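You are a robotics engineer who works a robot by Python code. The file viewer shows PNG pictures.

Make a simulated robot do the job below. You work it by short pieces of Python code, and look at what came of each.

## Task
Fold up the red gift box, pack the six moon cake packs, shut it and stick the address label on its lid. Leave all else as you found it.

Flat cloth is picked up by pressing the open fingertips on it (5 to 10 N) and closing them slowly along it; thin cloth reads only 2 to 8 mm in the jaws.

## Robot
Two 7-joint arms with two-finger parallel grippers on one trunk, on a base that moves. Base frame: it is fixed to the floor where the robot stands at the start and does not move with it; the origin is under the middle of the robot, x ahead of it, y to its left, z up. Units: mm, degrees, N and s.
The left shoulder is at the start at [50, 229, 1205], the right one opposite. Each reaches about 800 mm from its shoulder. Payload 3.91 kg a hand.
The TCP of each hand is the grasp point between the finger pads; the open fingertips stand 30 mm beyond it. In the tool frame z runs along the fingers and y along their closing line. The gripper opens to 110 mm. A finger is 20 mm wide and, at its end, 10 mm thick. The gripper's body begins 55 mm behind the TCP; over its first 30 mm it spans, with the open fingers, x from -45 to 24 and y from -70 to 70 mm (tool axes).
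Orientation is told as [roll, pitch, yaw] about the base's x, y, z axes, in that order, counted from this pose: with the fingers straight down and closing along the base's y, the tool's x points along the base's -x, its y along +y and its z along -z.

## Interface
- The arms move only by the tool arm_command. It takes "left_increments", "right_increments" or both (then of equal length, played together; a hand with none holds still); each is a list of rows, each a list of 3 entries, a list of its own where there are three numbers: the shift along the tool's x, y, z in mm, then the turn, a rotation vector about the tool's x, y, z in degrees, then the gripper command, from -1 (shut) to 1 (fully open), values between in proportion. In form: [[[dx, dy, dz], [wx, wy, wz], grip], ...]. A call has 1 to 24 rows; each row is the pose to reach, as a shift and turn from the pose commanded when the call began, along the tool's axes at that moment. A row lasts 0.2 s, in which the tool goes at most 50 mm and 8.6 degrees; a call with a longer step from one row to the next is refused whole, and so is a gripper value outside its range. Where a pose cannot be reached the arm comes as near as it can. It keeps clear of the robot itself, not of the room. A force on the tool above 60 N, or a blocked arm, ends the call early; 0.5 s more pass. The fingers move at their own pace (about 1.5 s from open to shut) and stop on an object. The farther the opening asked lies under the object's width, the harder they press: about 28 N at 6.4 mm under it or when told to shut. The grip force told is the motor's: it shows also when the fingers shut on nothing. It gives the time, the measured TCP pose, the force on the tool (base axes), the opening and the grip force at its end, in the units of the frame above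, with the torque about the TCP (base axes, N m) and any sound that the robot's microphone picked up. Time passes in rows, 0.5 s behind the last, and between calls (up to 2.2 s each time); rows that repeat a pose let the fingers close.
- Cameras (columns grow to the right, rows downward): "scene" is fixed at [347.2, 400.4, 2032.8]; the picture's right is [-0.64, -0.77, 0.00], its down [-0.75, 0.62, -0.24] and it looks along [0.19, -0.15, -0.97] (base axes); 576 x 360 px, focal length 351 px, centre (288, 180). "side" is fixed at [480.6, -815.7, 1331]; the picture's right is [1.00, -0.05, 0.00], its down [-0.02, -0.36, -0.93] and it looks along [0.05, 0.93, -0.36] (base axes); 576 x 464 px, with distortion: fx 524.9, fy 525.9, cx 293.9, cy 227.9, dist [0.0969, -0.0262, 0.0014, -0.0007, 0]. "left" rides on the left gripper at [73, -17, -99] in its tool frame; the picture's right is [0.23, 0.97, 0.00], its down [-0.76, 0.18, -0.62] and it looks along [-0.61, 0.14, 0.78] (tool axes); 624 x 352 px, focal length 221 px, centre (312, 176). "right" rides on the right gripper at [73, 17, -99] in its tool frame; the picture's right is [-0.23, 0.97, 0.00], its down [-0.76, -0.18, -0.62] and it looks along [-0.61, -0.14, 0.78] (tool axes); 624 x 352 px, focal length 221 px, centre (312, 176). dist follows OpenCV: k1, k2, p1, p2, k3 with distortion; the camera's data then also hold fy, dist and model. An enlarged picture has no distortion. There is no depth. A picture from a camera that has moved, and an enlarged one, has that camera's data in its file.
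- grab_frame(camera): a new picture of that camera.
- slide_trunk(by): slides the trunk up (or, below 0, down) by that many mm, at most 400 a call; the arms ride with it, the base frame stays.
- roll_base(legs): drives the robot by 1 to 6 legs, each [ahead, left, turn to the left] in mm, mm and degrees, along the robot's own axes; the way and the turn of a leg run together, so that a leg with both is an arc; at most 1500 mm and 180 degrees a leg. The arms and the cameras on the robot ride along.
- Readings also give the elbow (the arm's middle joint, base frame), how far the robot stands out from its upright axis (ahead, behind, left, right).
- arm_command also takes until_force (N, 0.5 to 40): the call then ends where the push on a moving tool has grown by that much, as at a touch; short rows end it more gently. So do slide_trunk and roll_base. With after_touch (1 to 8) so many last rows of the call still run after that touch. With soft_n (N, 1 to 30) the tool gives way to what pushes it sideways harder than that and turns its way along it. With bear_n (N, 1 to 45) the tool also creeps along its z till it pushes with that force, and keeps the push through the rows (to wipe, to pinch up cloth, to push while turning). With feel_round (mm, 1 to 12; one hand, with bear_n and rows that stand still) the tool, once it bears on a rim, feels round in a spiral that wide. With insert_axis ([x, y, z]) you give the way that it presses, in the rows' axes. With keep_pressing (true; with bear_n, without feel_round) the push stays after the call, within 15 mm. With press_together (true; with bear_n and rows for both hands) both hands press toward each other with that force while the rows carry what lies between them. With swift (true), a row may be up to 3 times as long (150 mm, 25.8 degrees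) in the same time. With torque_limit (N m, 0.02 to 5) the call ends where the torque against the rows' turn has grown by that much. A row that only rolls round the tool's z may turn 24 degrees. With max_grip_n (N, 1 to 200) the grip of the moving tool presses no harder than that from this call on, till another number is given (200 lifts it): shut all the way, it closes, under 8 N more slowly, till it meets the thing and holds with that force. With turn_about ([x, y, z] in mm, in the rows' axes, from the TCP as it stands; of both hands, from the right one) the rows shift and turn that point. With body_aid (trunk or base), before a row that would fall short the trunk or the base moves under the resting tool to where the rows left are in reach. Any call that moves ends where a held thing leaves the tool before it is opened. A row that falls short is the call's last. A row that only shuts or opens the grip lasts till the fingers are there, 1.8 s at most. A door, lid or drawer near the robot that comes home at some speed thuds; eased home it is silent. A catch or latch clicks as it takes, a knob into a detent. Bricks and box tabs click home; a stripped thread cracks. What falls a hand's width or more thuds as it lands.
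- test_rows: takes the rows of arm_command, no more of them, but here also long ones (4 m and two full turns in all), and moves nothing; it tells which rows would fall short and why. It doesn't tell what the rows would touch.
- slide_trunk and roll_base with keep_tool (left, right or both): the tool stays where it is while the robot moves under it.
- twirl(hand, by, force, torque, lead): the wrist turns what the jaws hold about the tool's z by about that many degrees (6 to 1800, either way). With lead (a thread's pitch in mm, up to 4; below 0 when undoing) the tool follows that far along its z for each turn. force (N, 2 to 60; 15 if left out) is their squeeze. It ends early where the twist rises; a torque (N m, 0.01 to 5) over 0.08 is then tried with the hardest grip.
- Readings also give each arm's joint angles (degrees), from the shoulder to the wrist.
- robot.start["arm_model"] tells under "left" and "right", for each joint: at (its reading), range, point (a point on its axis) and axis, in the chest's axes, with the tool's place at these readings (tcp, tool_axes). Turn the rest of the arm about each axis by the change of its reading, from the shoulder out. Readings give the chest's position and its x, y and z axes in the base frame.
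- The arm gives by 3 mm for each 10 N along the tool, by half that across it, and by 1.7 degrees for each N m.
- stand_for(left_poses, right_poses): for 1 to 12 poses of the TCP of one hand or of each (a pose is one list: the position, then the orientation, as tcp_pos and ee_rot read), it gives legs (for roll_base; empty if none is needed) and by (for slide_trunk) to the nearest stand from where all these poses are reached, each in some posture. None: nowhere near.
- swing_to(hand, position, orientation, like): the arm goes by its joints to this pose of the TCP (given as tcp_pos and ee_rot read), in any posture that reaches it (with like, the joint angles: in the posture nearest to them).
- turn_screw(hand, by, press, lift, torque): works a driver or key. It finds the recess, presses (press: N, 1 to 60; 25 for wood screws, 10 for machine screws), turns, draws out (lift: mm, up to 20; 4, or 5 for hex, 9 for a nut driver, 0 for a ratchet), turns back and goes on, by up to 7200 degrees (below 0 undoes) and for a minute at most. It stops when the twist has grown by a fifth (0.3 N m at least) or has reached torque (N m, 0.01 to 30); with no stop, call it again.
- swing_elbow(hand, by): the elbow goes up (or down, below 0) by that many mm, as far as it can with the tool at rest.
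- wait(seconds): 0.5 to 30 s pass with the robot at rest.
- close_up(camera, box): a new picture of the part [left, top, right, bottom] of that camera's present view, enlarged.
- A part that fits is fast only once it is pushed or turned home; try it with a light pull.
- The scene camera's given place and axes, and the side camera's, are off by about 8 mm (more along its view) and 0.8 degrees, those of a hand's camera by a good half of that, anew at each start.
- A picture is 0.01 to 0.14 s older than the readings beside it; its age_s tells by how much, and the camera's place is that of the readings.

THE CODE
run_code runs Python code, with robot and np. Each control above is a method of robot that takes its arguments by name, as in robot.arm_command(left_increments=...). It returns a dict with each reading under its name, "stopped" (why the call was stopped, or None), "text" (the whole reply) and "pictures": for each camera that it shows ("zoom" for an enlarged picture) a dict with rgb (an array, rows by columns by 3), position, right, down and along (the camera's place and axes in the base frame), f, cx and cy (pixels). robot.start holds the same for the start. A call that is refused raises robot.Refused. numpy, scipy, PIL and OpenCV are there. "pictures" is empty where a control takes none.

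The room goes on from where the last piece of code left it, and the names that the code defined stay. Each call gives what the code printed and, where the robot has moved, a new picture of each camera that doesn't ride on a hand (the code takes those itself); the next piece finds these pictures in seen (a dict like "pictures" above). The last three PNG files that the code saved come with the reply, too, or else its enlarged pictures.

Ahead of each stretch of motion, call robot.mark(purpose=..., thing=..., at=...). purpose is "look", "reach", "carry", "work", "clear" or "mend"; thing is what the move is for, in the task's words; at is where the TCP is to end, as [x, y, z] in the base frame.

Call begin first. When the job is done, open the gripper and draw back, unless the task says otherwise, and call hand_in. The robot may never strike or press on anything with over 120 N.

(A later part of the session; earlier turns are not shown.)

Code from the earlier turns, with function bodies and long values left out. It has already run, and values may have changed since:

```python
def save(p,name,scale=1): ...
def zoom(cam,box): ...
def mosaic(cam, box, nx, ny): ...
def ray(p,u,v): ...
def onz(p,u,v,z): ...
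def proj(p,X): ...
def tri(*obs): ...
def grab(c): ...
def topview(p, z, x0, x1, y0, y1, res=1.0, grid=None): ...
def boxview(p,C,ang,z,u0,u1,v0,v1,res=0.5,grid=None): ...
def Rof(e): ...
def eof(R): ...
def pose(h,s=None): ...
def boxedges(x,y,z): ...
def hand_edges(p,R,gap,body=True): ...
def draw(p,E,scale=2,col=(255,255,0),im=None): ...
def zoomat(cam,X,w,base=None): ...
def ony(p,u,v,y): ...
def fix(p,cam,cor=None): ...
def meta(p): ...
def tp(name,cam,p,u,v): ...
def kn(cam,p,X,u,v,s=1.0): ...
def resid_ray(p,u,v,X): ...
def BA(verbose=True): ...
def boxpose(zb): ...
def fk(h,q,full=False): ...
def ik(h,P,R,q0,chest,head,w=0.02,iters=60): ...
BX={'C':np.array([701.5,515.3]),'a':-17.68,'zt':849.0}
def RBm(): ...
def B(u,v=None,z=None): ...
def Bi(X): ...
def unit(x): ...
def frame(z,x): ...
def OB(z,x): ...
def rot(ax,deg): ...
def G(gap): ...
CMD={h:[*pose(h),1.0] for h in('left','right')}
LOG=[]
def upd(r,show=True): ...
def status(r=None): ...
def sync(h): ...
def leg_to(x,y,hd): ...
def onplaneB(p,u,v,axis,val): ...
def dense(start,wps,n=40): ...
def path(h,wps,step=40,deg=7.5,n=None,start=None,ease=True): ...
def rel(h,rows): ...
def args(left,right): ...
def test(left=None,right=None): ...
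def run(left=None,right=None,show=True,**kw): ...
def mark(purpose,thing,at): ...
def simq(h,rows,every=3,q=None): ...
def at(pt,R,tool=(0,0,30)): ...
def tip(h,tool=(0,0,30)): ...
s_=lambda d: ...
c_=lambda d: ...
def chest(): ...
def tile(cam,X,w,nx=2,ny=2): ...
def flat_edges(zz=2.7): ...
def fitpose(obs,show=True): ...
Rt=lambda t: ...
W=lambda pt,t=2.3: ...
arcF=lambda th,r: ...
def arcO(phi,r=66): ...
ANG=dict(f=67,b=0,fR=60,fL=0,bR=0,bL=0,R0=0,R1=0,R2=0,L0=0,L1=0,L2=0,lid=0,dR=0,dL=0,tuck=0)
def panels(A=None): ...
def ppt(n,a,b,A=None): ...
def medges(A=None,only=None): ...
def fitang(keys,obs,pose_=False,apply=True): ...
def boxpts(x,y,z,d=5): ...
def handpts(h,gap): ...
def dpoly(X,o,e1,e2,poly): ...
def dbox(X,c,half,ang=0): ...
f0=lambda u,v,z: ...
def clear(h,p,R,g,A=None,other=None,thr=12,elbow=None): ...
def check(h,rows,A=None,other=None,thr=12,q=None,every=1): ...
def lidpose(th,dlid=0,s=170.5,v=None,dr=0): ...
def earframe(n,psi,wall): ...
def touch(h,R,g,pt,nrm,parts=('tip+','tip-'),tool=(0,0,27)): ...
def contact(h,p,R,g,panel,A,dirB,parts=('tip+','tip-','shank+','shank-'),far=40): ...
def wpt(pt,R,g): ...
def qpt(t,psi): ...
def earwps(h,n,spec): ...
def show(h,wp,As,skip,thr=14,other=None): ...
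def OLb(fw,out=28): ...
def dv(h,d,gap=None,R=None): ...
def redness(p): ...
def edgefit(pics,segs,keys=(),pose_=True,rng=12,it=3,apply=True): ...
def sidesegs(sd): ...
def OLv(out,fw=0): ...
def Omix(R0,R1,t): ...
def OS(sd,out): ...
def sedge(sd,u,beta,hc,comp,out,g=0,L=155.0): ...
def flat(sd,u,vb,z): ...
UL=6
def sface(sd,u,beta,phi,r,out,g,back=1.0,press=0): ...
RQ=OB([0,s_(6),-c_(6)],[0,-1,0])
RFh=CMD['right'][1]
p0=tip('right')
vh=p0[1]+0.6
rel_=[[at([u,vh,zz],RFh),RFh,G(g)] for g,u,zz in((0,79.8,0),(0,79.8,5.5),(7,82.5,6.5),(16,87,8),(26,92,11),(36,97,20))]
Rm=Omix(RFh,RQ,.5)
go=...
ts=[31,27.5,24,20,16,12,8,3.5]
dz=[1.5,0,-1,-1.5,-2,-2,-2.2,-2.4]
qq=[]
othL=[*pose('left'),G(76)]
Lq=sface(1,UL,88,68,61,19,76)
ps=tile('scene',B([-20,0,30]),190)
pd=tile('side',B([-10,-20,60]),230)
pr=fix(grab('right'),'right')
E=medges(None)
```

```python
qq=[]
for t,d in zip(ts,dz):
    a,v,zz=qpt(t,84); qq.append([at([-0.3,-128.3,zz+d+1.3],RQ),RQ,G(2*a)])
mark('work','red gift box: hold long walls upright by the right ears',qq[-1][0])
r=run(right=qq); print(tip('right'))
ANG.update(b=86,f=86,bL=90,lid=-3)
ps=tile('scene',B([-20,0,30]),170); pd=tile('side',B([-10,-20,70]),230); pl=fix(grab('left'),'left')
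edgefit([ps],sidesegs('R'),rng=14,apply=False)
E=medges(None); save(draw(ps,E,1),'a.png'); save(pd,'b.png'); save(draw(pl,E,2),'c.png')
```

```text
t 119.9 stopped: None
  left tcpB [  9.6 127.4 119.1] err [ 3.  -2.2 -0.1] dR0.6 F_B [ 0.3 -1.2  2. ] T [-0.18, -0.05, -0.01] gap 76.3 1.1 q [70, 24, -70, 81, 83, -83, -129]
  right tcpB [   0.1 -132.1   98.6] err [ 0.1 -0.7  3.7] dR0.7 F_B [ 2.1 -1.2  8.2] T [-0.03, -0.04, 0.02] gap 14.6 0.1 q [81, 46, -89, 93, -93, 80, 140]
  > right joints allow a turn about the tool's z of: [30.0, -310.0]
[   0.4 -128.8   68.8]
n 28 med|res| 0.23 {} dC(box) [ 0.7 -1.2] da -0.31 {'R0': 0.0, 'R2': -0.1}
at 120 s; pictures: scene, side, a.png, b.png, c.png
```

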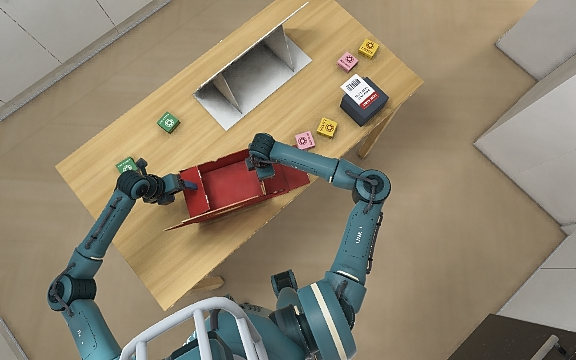

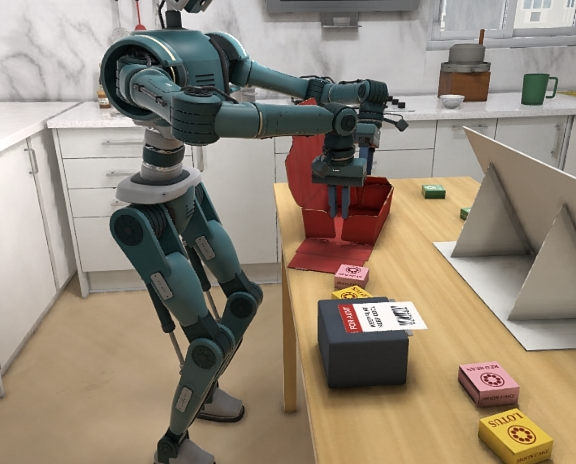

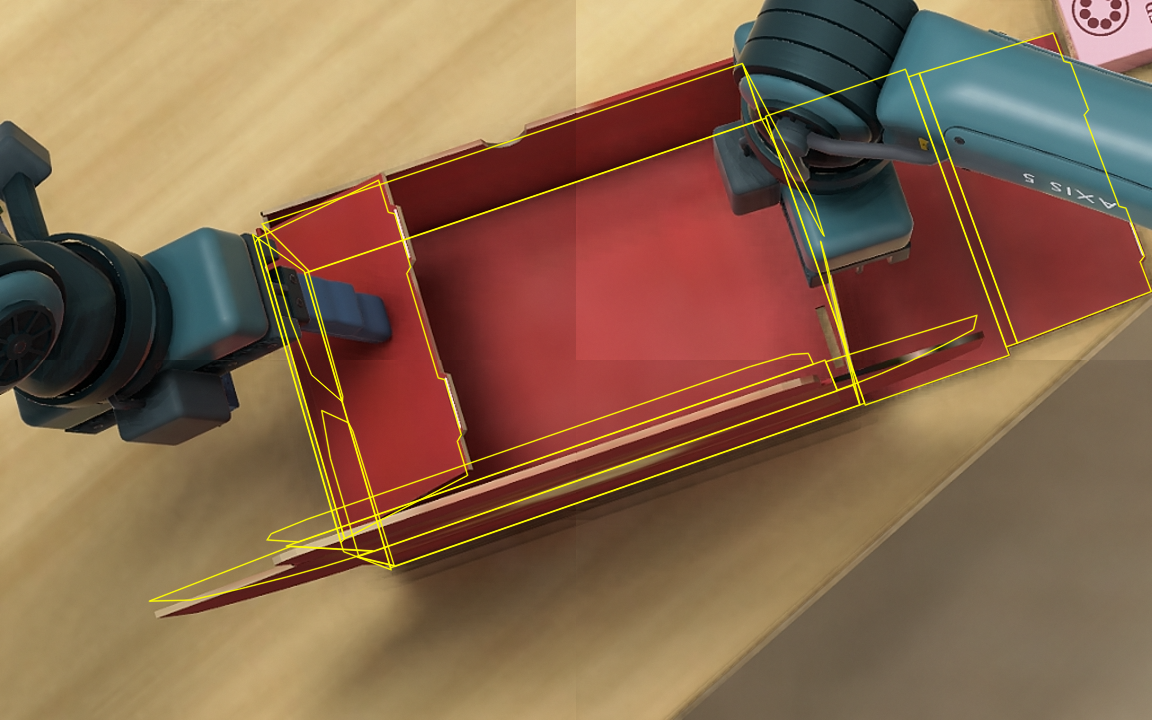

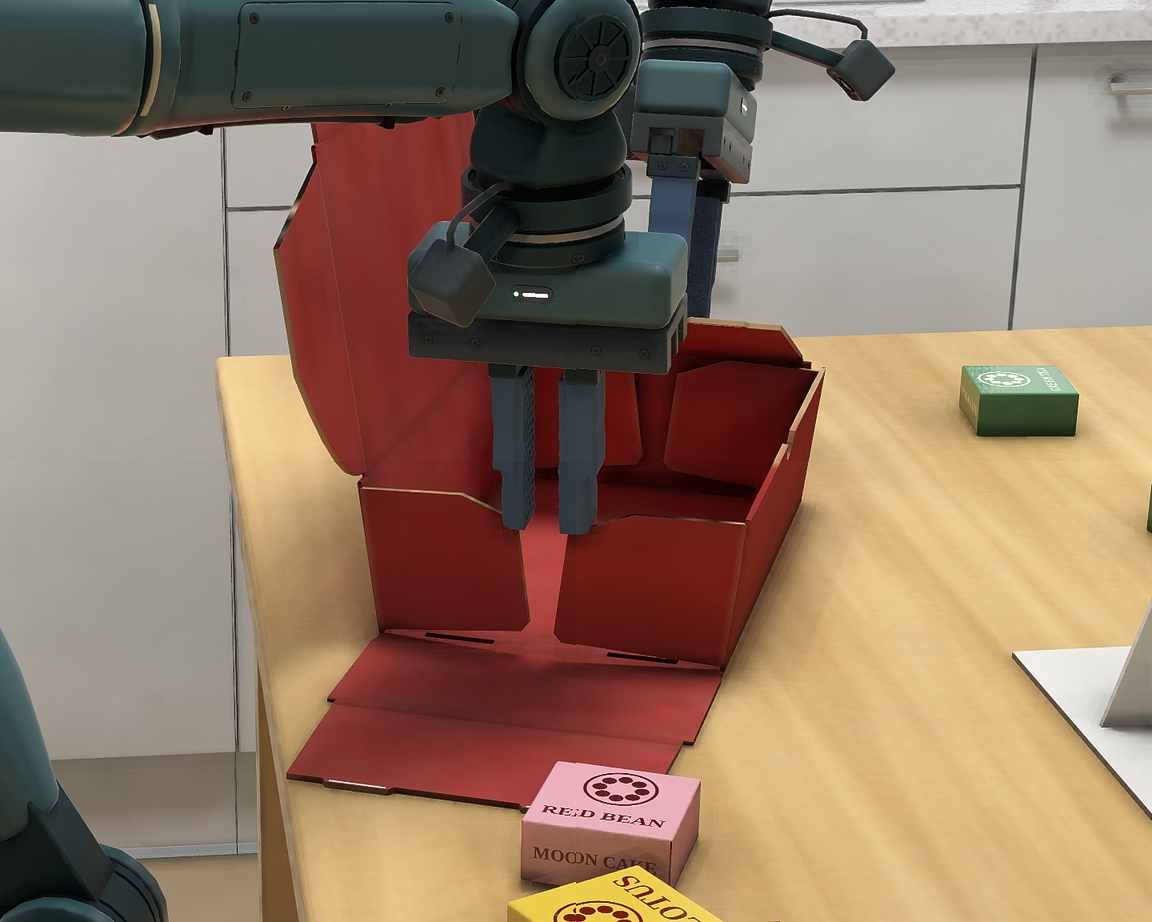

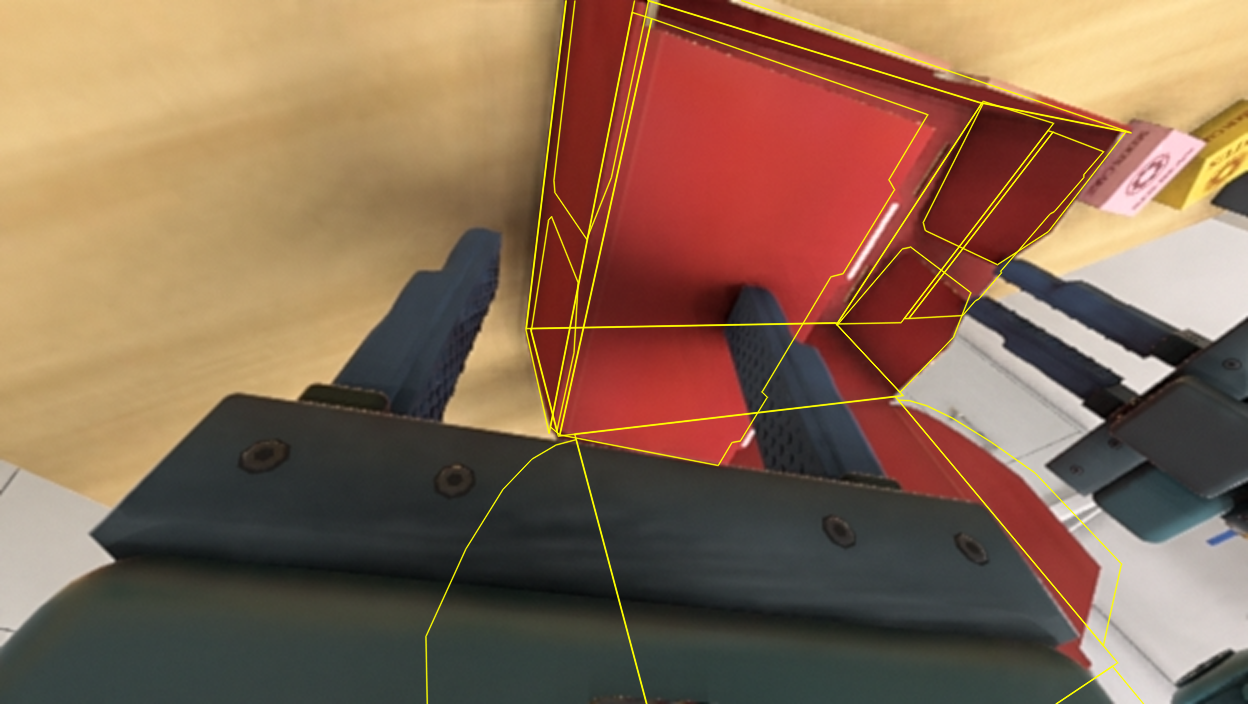

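```python
BX.update(C=BX['C']+(RBm()@[-0.8,-1.2,0])[:2],a=BX['a']-0.25)
fitang(['f','b','fR','bR','fL','bL'],[(pd,746,522,'f',-121,74.5),(pd,824,369,'f',121,74.5),(pd,361,487,'b',-121,75.5),(pd,462,493,'bR',49,69.5),(pd,529,622,'bR',74.5,6.5),(pd,634,516,'fR',49,69.5),(pd,555,635,'fR',74.5,6.5),(pd,678,374,'fL',74.5,57),(pd,666,467,'fL',74.5,6.5),(pd,723,362,'fL',49,69.5),(pd,641,458,'bL',74.5,6.5)])
z=fix(zoomat('side',B([0,115,40]),110),'side'); save(draw(z,medges(None,['fL','bL','L0']),2),'a.png')
def roll(sd,u,dv=0):
    W=[];A=[]
    for phi,out,vo in((79,12,141),(91,6,134),(104,2,132),(118,0,130),(132,0,127.5),(146,0,126),(159,0,125.3),(170,0,125)):
        back=1.0 if 90-phi>out+1 else 0.0
        r_=61 if back else 51
        w=sface(sd,u,90,phi,r_,out,0,back,press=0.8 if phi<165 else 0); R=w[1]
        pin=Bi(w[0]+R@[0,0,30]); g=(vo-sd*pin[1])/c_(out)
        w=sface(sd,u,90,phi,r_,out,g,back,press=0.8 if phi<165 else 0); w[0]=w[0]+RBm()@[0,dv,0]
        W.append(w);A.append({('L' if sd>0 else 'R')+k:x for k,x in(('0',90),('1',phi/2),('2',phi/2))})
    return W,A
W,A=roll(1,UL+0.8,0.8)
print([round((w[2]+1)*55,1) for w in W])
show('left',W,A,['L2'],other=[*pose('right'),G(14)],thr=20)
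test(left=W)
```

```text
{'f': 82.9, 'b': 83.0, 'fR': 80.3, 'bR': 88.4, 'fL': 94.6, 'bL': 87.8} pose [] res [0.  0.8 2.1 0.4 1.2 0.4 0.3 1.6 3.5 2.2 1.1]
[66.8, 60.1, 57.1, 51.6, 43.3, 33.9, 24.3, 16.6]
{'L0': 90, 'L1': 39.5, 'L2': 39.5} [  7. 109.  85.] q [73, 19, -74, 79, 79, -87, -126]  [(16.9, 'tip-', 'L0'), (16.9, 'tip-', 'L1')]
{'L0': 90, 'L1': 45.5, 'L2': 45.5} [  7. 105.  79.] q [75, 15, -77, 77, 77, -90, -124]  [(9.9, 'tip-', 'L0'), (10.1, 'tip-', 'L1'), (15.3, 'tip-', 'bL'), (19.0, 'tip-', 'fL')]
{'L0': 90, 'L1': 52.0, 'L2': 52.0} [  7. 104.  70.] q [75, 13, -79, 75, 75, -91, -123]  [(7.9, 'tip-', 'L0'), (8.2, 'tip-', 'L1'), (11.8, 'tip-', 'bL'), (16.1, 'tip-', 'fL')]
{'L0': 90, 'L1': 59.0, 'L2': 59.0} [  7. 105.  60.] q [75, 12, -81, 73, 74, -92, -123]  [(5.9, 'tip-', 'L0'), (6.0, 'tip-', 'L1'), (9.6, 'tip-', 'bL'), (11.3, 'shank-', 'L0')]
{'L0': 90, 'L1': 66.0, 'L2': 66.0} [  7. 107.  51.] q [74, 12, -81, 73, 74, -91, -123]  [(3.4, 'shank-', 'L0'), (3.4, 'shank-', 'L1'), (3.4, 'tip-', 'L0'), (3.4, 'tip-', 'L1')]
{'L0': 90, 'L1': 73.0, 'L2': 73.0} [  7. 110.  43.] q [74, 12, -82, 73, 73, -90, -124]  [(1.9, 'shank-', 'L0'), (1.9, 'tip-', 'L0'), (2.0, 'shank-', 'L1'), (5.6, 'tip-', 'bL')]
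{'L0': 90, 'L1': 79.5, 'L2': 79.5} [  7. 114.  37.] q [73, 13, -82, 73, 73, -89, -124]  [(1.2, 'shank-', 'L0'), (1.2, 'tip-', 'L0'), (1.3, 'shank-', 'L1'), (4.7, 'tip-', 'bL')]
{'L0': 90, 'L1': 85.0, 'L2': 85.0} [  7. 117.  34.] q [73, 14, -82, 73, 73, -89, -124]  [(0.9, 'shank-', 'L0'), (0.9, 'shank-', 'L1'), (0.9, 'tip-', 'L0'), (4.3, 'tip-', 'bL')]
test(8): every row is in reach
at 120 s; pictures: scene, side, a.png
```

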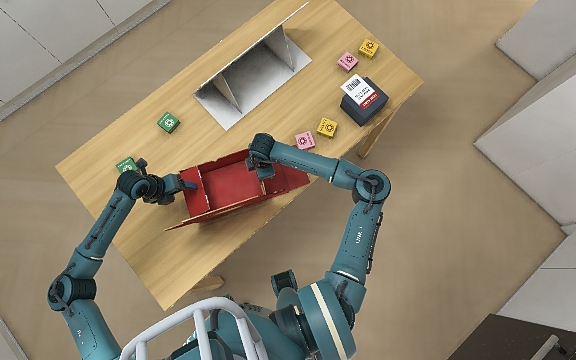

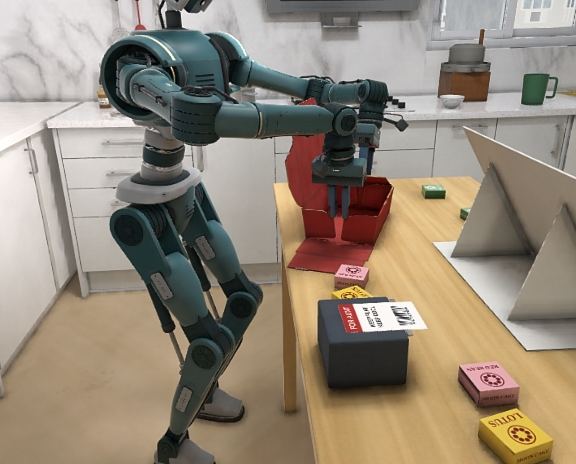

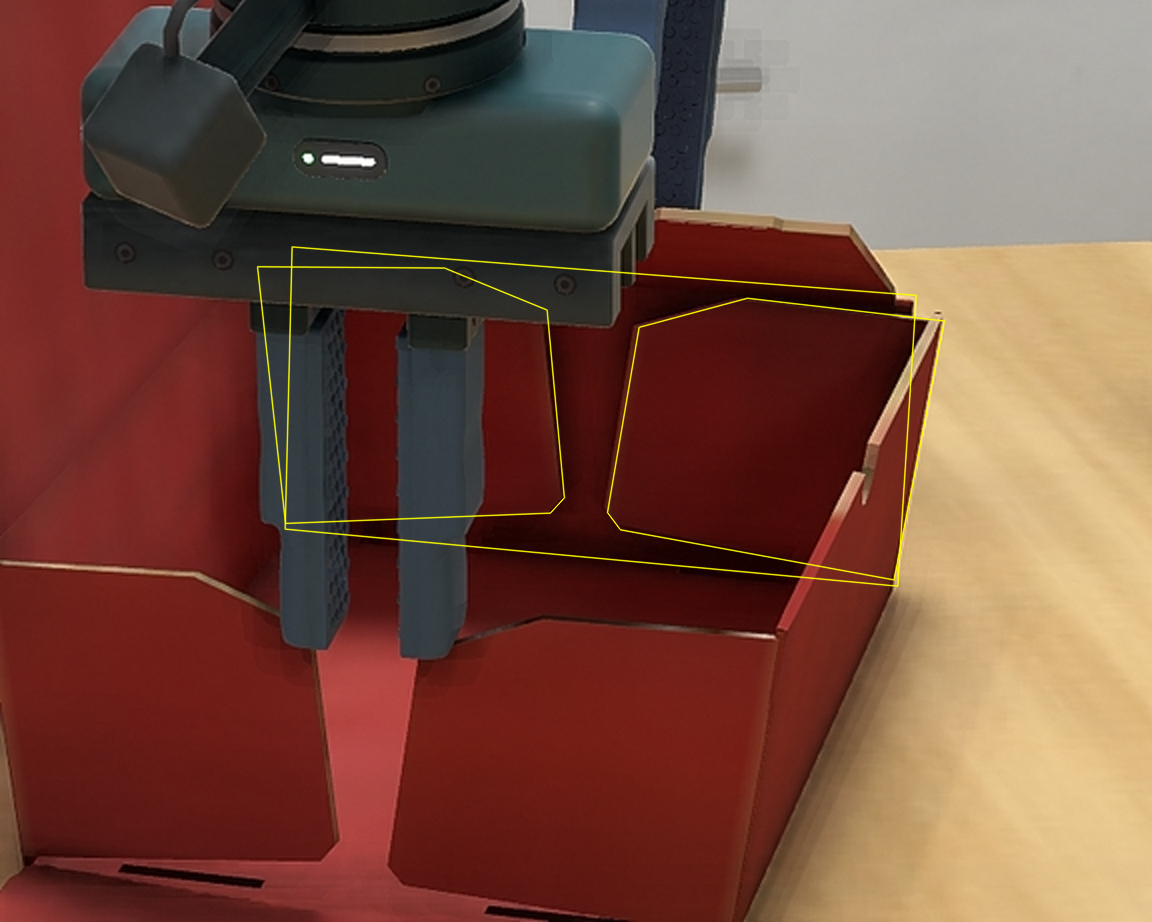

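```python
def roll(sd,u,dv=0):
    W=[];A=[]
    for phi,out,vo in((79,12,142),(91,6,136),(104,2,132),(118,0,129.5),(132,0,127.5),(146,0,126),(159,0,125.3),(170,0,125)):
        back=1.0 if 90-phi>out+1 else 0.0
        r_=61 if back else 51; pr_=0.8 if phi<165 else 0
        w=sface(sd,u,90,phi,r_,out,0,back,press=pr_); R=w[1]
        pin=Bi(w[0]+R@[0,0,30]); g=(vo-sd*pin[1])/c_(out)
        w=sface(sd,u,90,phi,r_,out,g,back,press=pr_); w[0]=w[0]+RBm()@[0,dv,0]
        W.append(w);A.append({('L' if sd>0 else 'R')+k:x for k,x in(('0',90),('1',phi/2),('2',phi/2))})
    R=OS(sd,0)
    for g,zz in((8,32.5),(0,32),(0,32)): W.append([at([u,sd*120.5+dv,zz],R),R,G(g)])
    return W,A
W,A=roll(1,UL+0.8,0.9)
print([round((w[2]+1)*55,1) for w in W])
Rr=[dv('right',[0,0,-2.5],10),dv('right',[0,0,-5],5)]
mark('work','red gift box: roll left inner wall over the ears',W[-1][0])
r=run(left=[CMD['left']]+W,right=Rr); print(tip('left'),tip('right'))
ANG.update(L0=90,L1=90,L2=90,f=87,b=87,fL=90,bL=90)
pd=tile('side',B([0,30,50]),170); pl=fix(grab('left'),'left'); ps=tile('scene',B([0,60,30]),120)
save(pd,'a.png'); save(pl,'b.png',2); save(ps,'c.png')
```

```text
[67.9, 62.1, 57.1, 51.1, 43.3, 33.9, 24.3, 16.6, 8.0, 0.0, 0.0]
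t 122.4 stopped: None
  left tcpB [ 10.2 116.9  71. ] err [ 1.5 -5.4  9. ] dR1.2 F_B [ 0.7 -4.  20.4] T [-0.38, 0.16, 0.06] gap 18.5 24.1 q [73, 14, -80, 73, 73, -89, -125]
  right tcpB [   1.7 -130.8   93. ] err [ 0.4 -0.7  3.1] dR0.5 F_B [ 0.6 -0.3  7. ] T [0.01, -0.04, -0.01] gap 4.2 0.0 q [80, 46, -89, 93, -94, 79, 140]
  > left joints allow a turn about the tool's z of: [40.0, -330.0]
  > right joints allow a turn about the tool's z of: [30.0, -310.0]
[ 10.2 116.3  41. ] [   2.  -127.6   63.2]
at 122 s; pictures: scene, side, a.png, b.png, c.png
```

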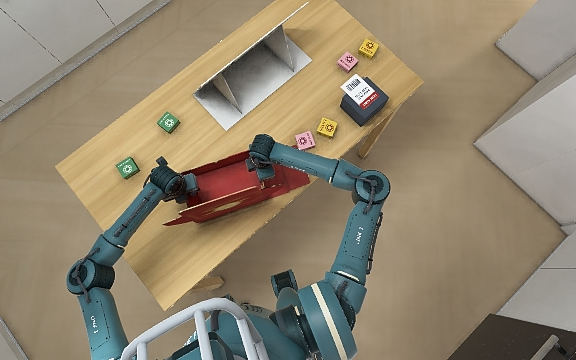

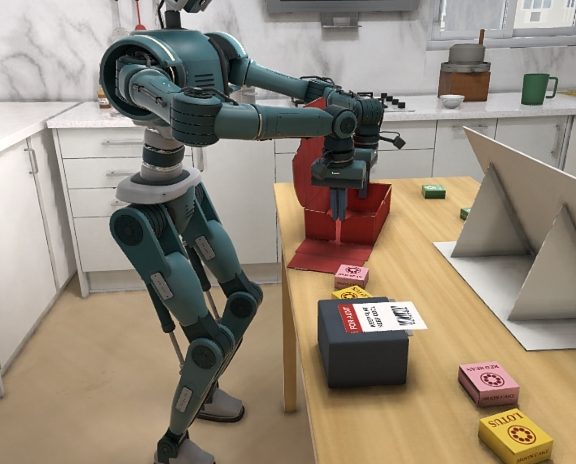

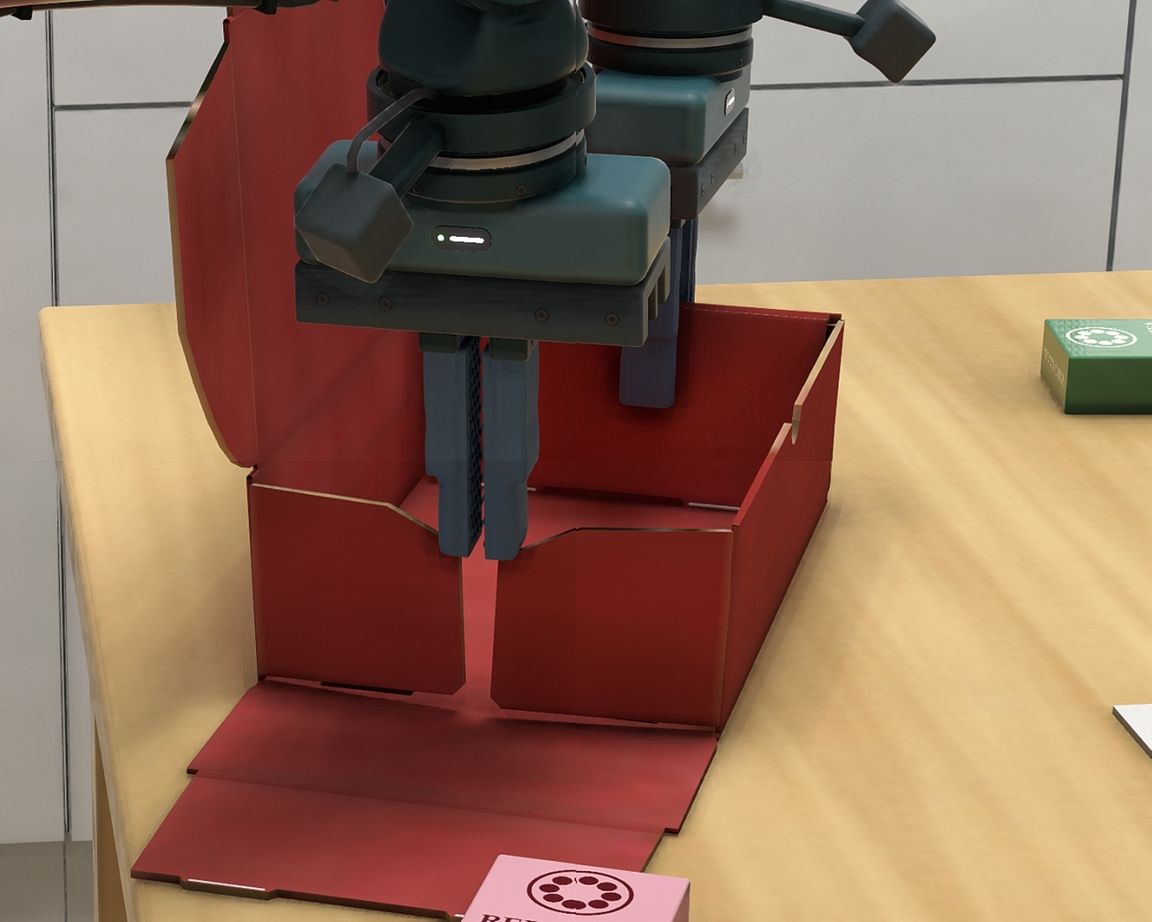

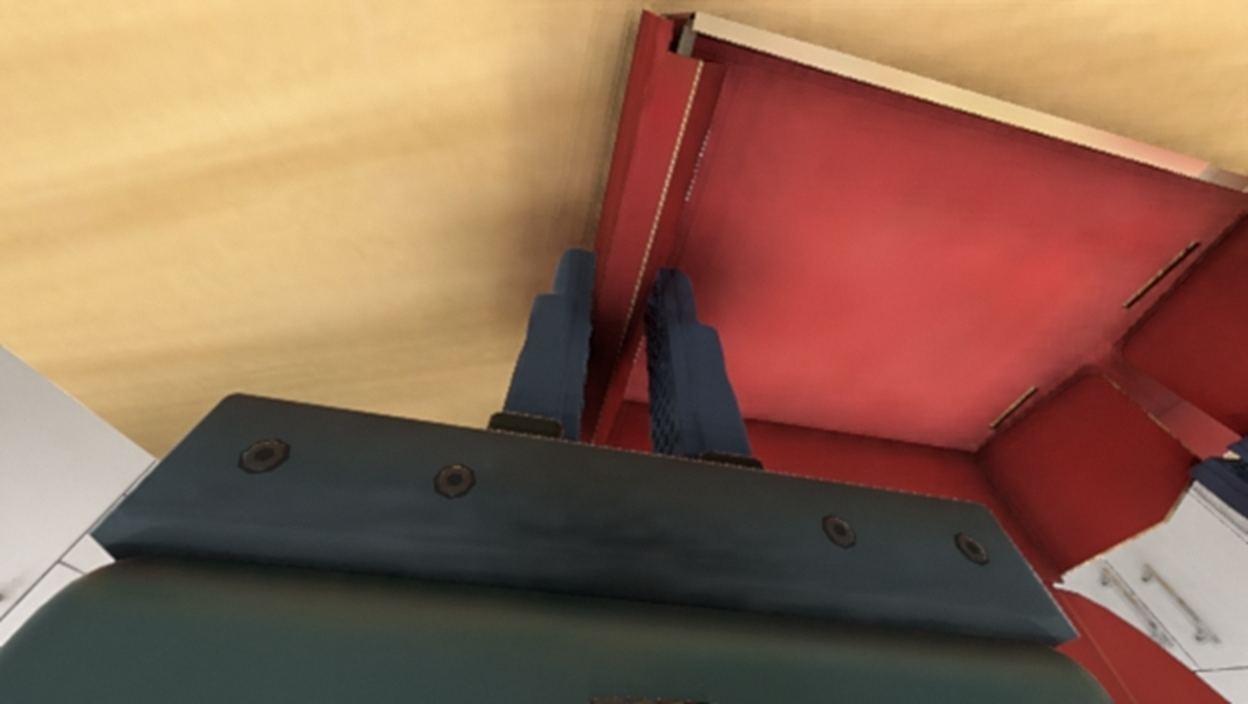

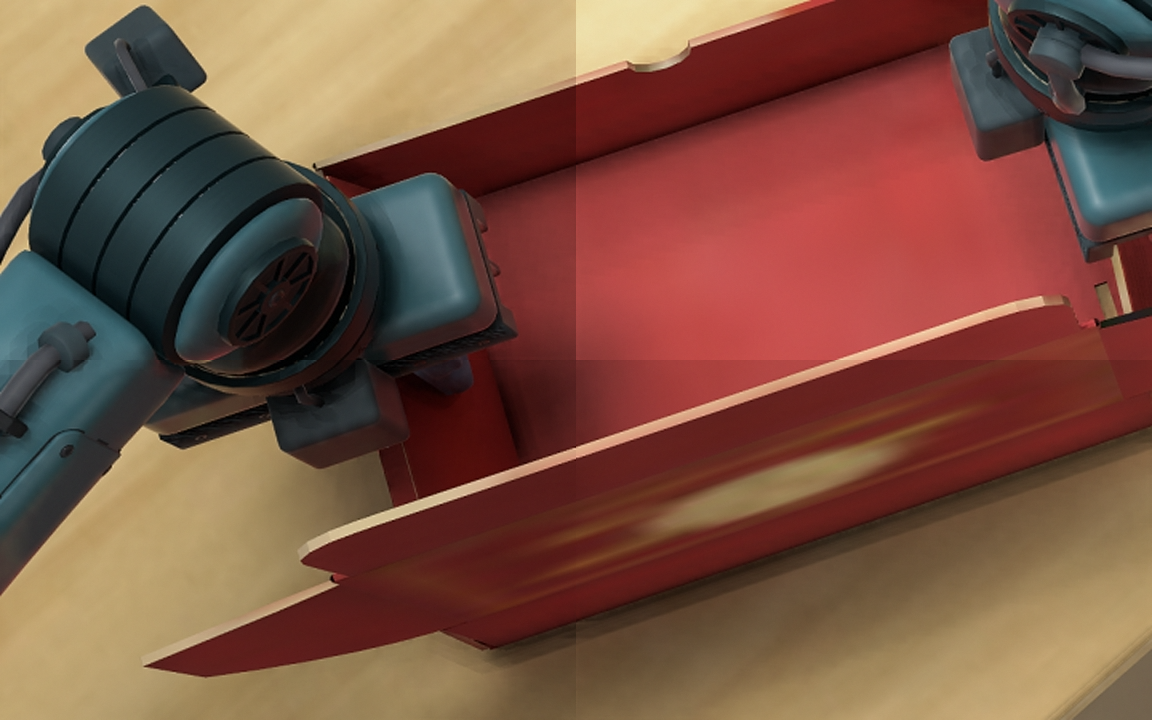

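```python
pl0=grab('left')
z1=fix(zoomat('left',B([72,119,76]),104,base=pl),'left'); save(z1,'a.png',2)
z2=fix(zoomat('side',B([40,105,10]),50),'side'); save(z2,'b.png',2)
z3=fix(zoomat('left',B([42,102,5]),104,base=pl),'left'); save(z3,'c.png',2)
print(onplaneB(pl,697/2,165/2,2,4))
```

```text
[40.1 94.7  4. ]
at 122 s; pictures: a.png, b.png, c.png
```

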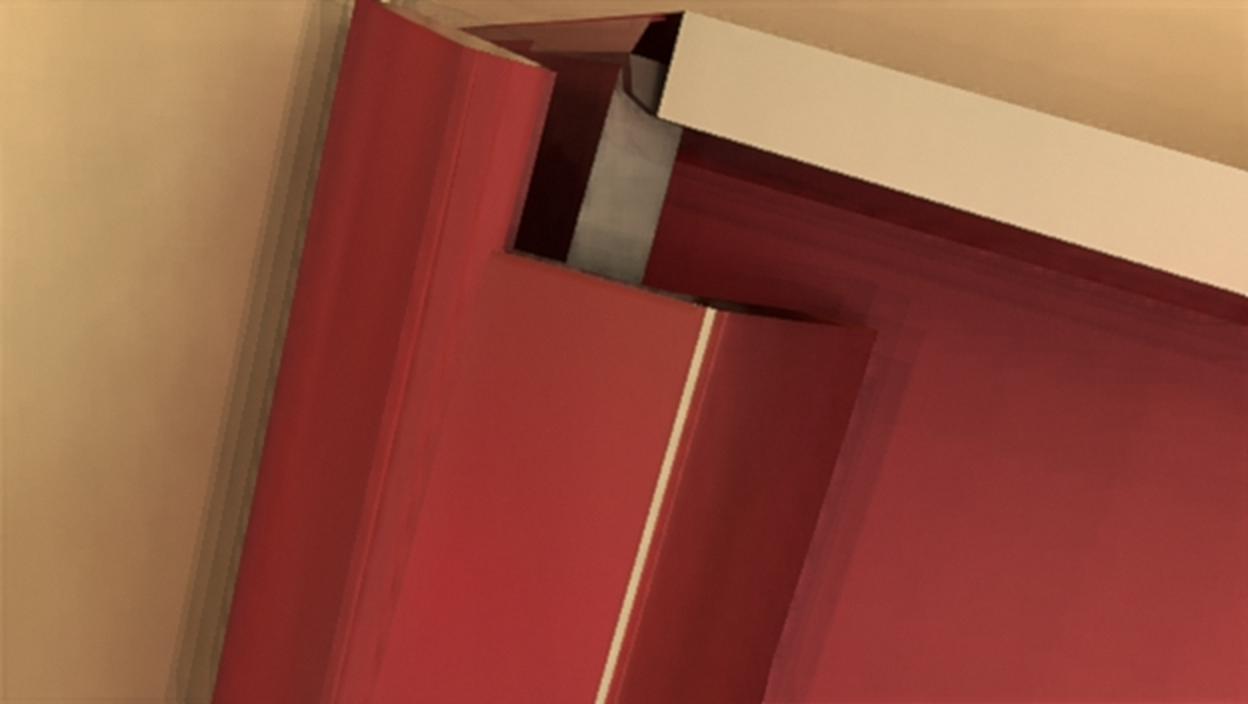

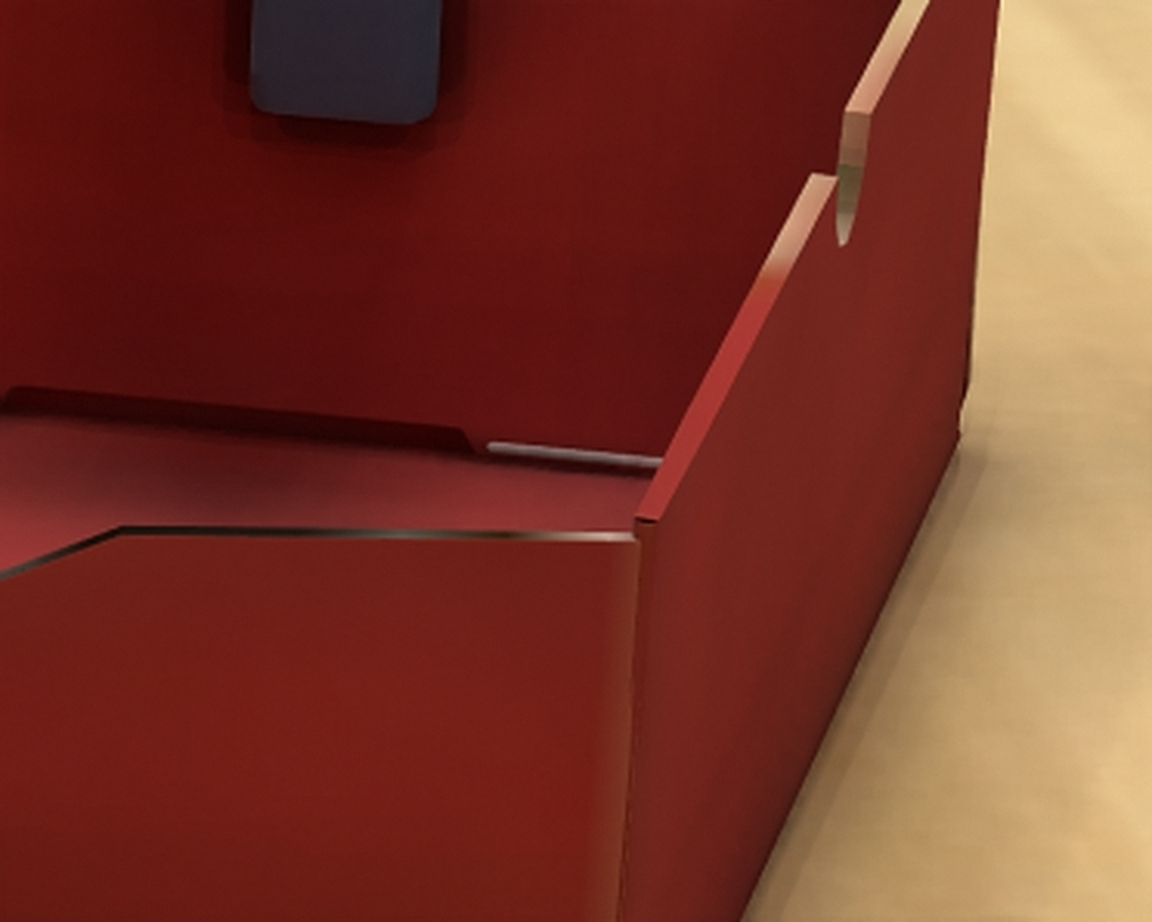

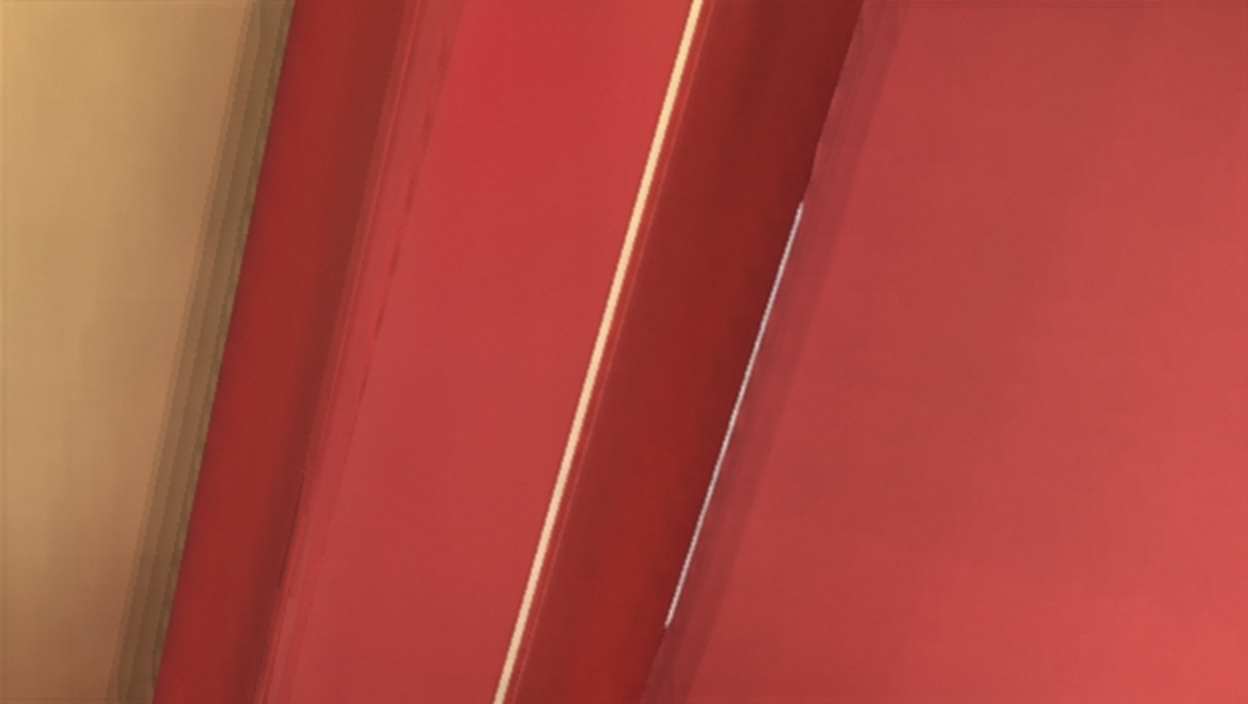

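```python
def spad(sd,u,vin,z,dl,g,dv=0):
    R=OS(sd,-dl);return [at([u,sd*vin+dv,z],R,(0,sd*g/2,30)),R,G(g)]
UL2=UL+1.5
W=[spad(1,UL2,*a,dv=0.9) for a in((104,40,0,25),(98,28,1,31.5),(93,15,2,37),(92.5,9,2,37),(99.2,9.2,1.8,28),(107.4,9.6,1.2,19),(115.6,9.9,.5,10),(120.5,10,0,0),(120.5,10,0,0),(120.5,10,0,0))]
ANG.update(L0=90,L1=82,L2=82,lid=-4)
show('left',W[:8],[{}]*8,['L2','L0','L1','base','fL','bL','table'],other=[*pose('right'),G(5)],thr=25)
if test(left=W):
    mark('work','red gift box: press left inner wall out against the ears',W[-1][0])
    r=run(left=W); print(tip('left'),tip('right'))
pl=fix(grab('left'),'left')
z2=fix(zoomat('side',B([30,105,30]),80),'side'); save(z2,'a.png',2); save(pl,'b.png',2)
z1=fix(zoomat('left',B([72,119,76]),130,base=pl),'left'); save(z1,'c.png',2)
```

```text
{} [  7. 117.  40.] q [73, 14, -81, 73, 73, -90, -124]  []
{} [  8. 115.  28.] q [72, 12, -82, 72, 72, -89, -124]  [(23.2, 'fore', 'dL')]
{} [  7. 112.  16.] q [71, 11, -83, 70, 71, -88, -125]  [(13.7, 'fore', 'dL'), (20.7, 'body', 'L1'), (20.7, 'body', 'L2'), (21.8, 'body', 'L0')]
{} [  7. 112.  10.] q [71, 11, -83, 70, 70, -88, -125]  [(9.7, 'fore', 'dL'), (14.8, 'body', 'L1'), (14.8, 'body', 'L2'), (15.8, 'body', 'L0')]
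{} [  7. 114.  10.] q [71, 11, -83, 70, 70, -88, -125]  [(10.8, 'fore', 'dL'), (14.7, 'body', 'L1'), (14.7, 'body', 'L2'), (15.8, 'body', 'L0')]
{} [  8. 118.  10.] q [71, 12, -83, 71, 71, -87, -125]  [(12.4, 'fore', 'dL'), (14.7, 'body', 'L1'), (14.7, 'body', 'L2'), (15.6, 'body', 'L0')]
{} [  7. 121.  10.] q [70, 13, -83, 72, 71, -87, -126]  [(14.6, 'fore', 'dL'), (15.1, 'body', 'L1'), (15.1, 'body', 'L2'), (15.9, 'body', 'L0')]
{} [  7. 121.  10.] q [70, 14, -82, 72, 71, -87, -126]  [(15.2, 'body', 'L1'), (15.2, 'body', 'L2'), (15.2, 'fore', 'dL'), (15.8, 'body', 'L0')]
test(10): every row is in reach
t 124.7 stopped: None
  left tcpB [ 10.2 121.8  41.4] err [ 2.7 -0.6  1.4] dR0.2 F_B [1.1 1.3 4.2] T [-0.05, -0.05, -0.11] gap 8.6 28.1 q [71, 13, -83, 71, 72, -86, -126]
  right tcpB [   0.6 -130.9   91.7] err [-0.7 -0.4  1.8] dR0.2 F_B [-0.4 -0.1  5.8] T [-0.01, 0.02, -0.03] gap 4.2 0.0 q [80, 46, -89, 93, -94, 79, 140]
  > left_mean force: [0.39, 1.16, 4.31]
  > right_mean force: [-0.42, 0.07, 5.22]
  > left joints allow a turn about the tool's z of: [40.0, -340.0]
[ 10.1 121.8  11.4] [   0.7 -127.8   61.9]
at 125 s; pictures: scene, side, a.png, b.png, c.png
```

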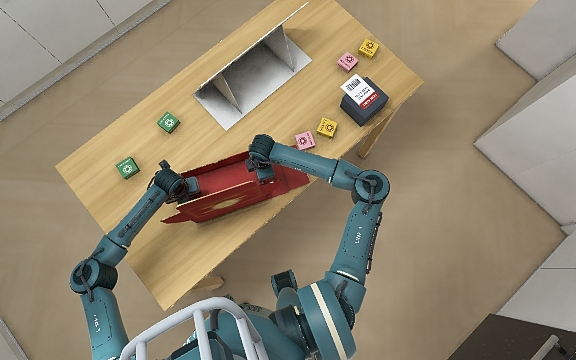

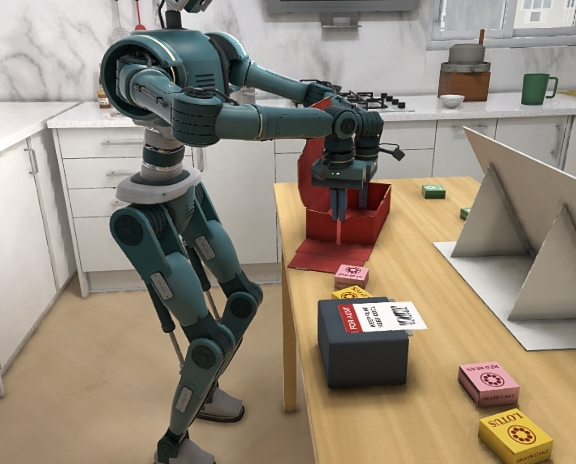

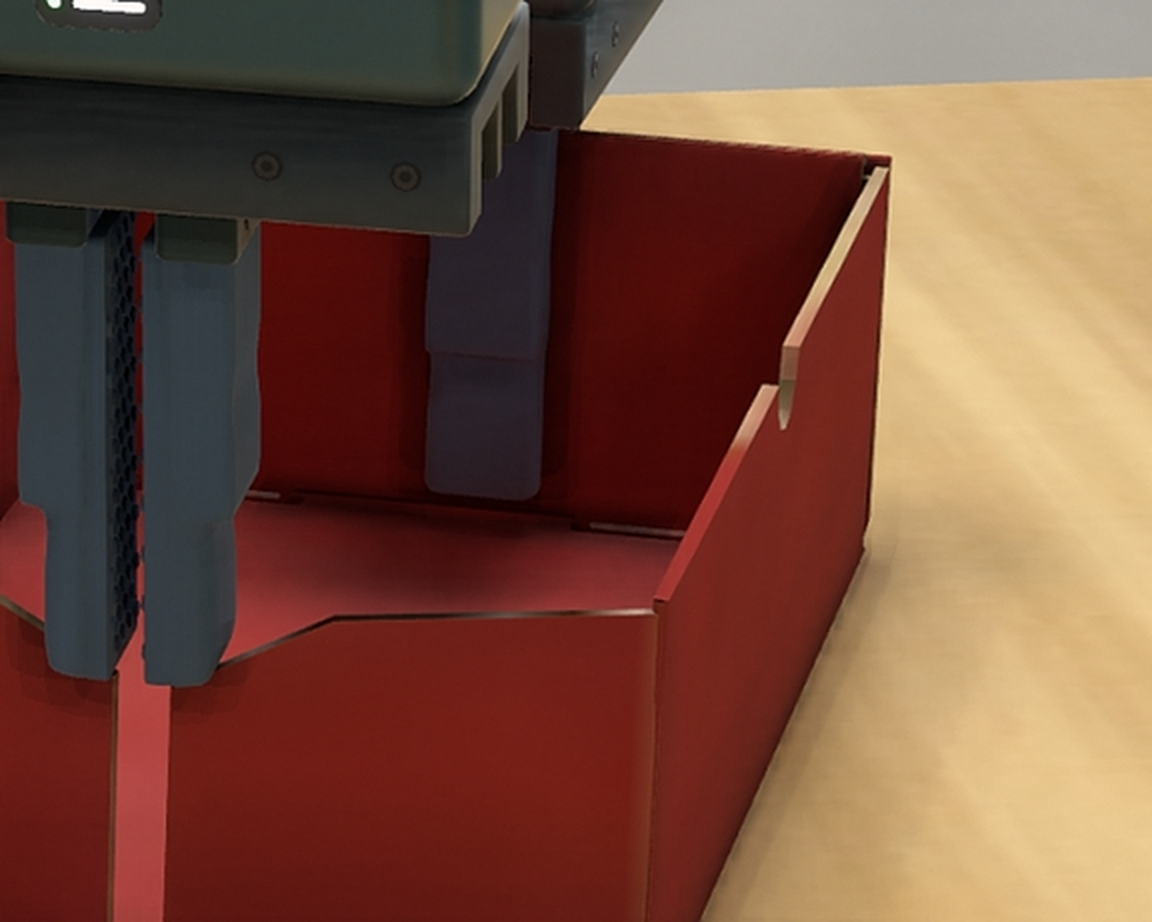

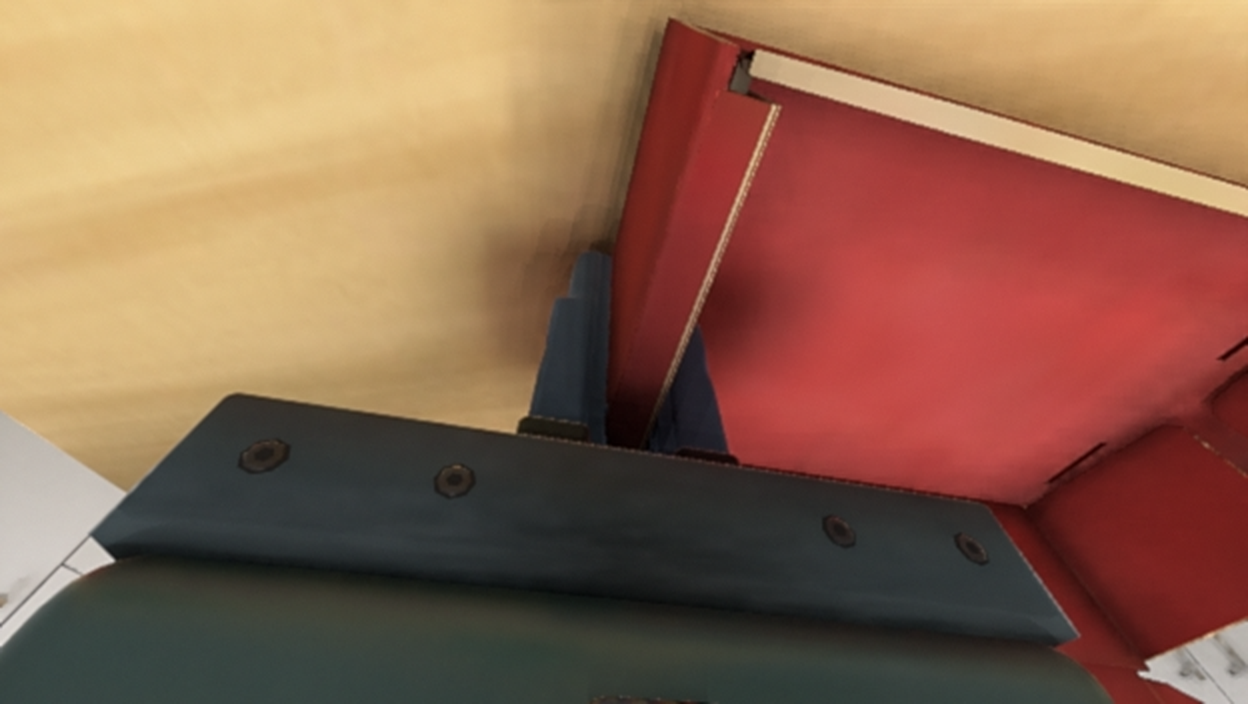

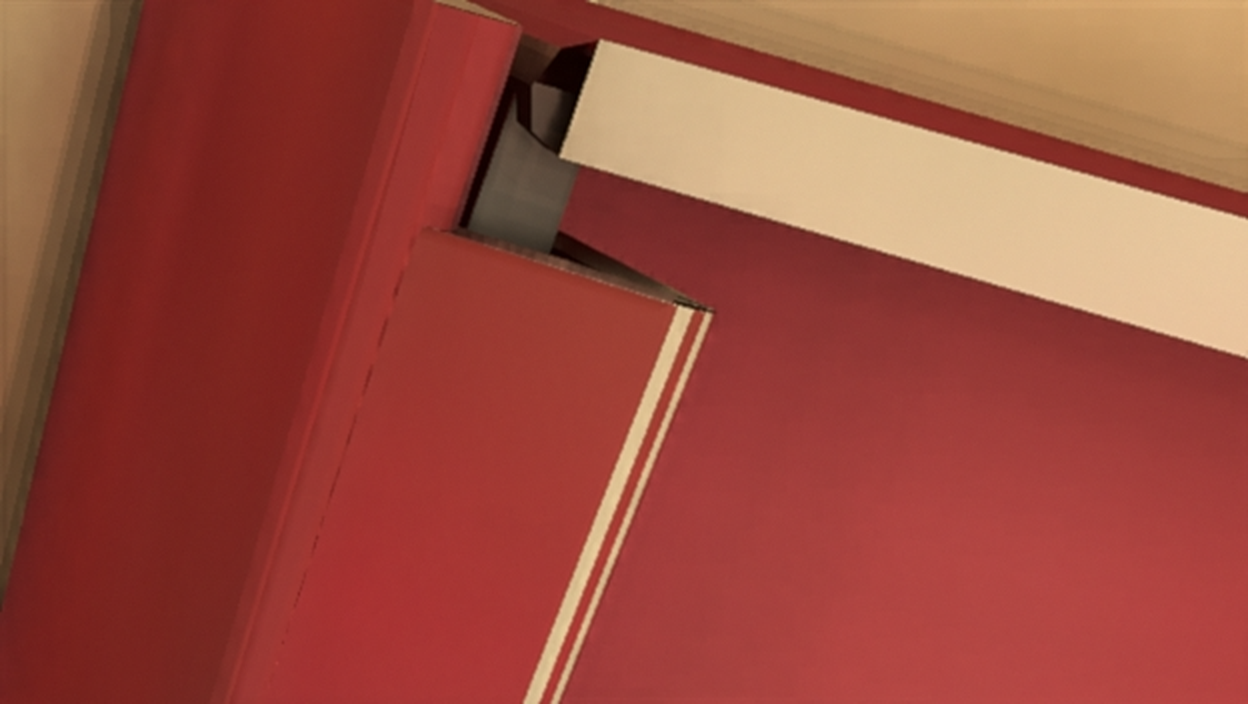

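```python
W=[dv('left',[0,0,-d]) for d in(1,5,9,12,14,14)]
mark('work','red gift box: press left wall top down, tabs into slots',W[-1][0])
r=run(left=W,max_grip_n=12); print(tip('left'),tip('right'))
z2=fix(zoomat('side',B([20,115,20]),70),'side'); save(z2,'a.png',2)
pl=fix(grab('left'),'left'); z1=fix(zoomat('left',B([72,119,76]),130,base=pl),'left'); save(z1,'c.png',2)
```

```text
t 126.0 stopped: None
  left tcpB [ 11.3 121.7  33.5] err [ 3.7 -1.1  7.5] dR0.3 F_B [-2.8  4.  18. ] T [0.07, -0.13, 0.15] gap 9.5 13.0 q [70, 13, -83, 70, 71, -85, -126]
  right tcpB [   0.2 -131.    91.8] err [-1.1 -0.4  1.9] dR0.4 F_B [1.9 0.8 4.9] T [-0.03, -0.03, -0.01] gap 4.7 0.1 q [80, 46, -89, 93, -94, 79, 140]
  > left joints allow a turn about the tool's z of: [40.0, -340.0]
  > heard: click, click
[ 11.4 121.6   3.5] [   0.4 -127.9   62. ]
at 126 s; pictures: scene, side, a.png, c.png
```

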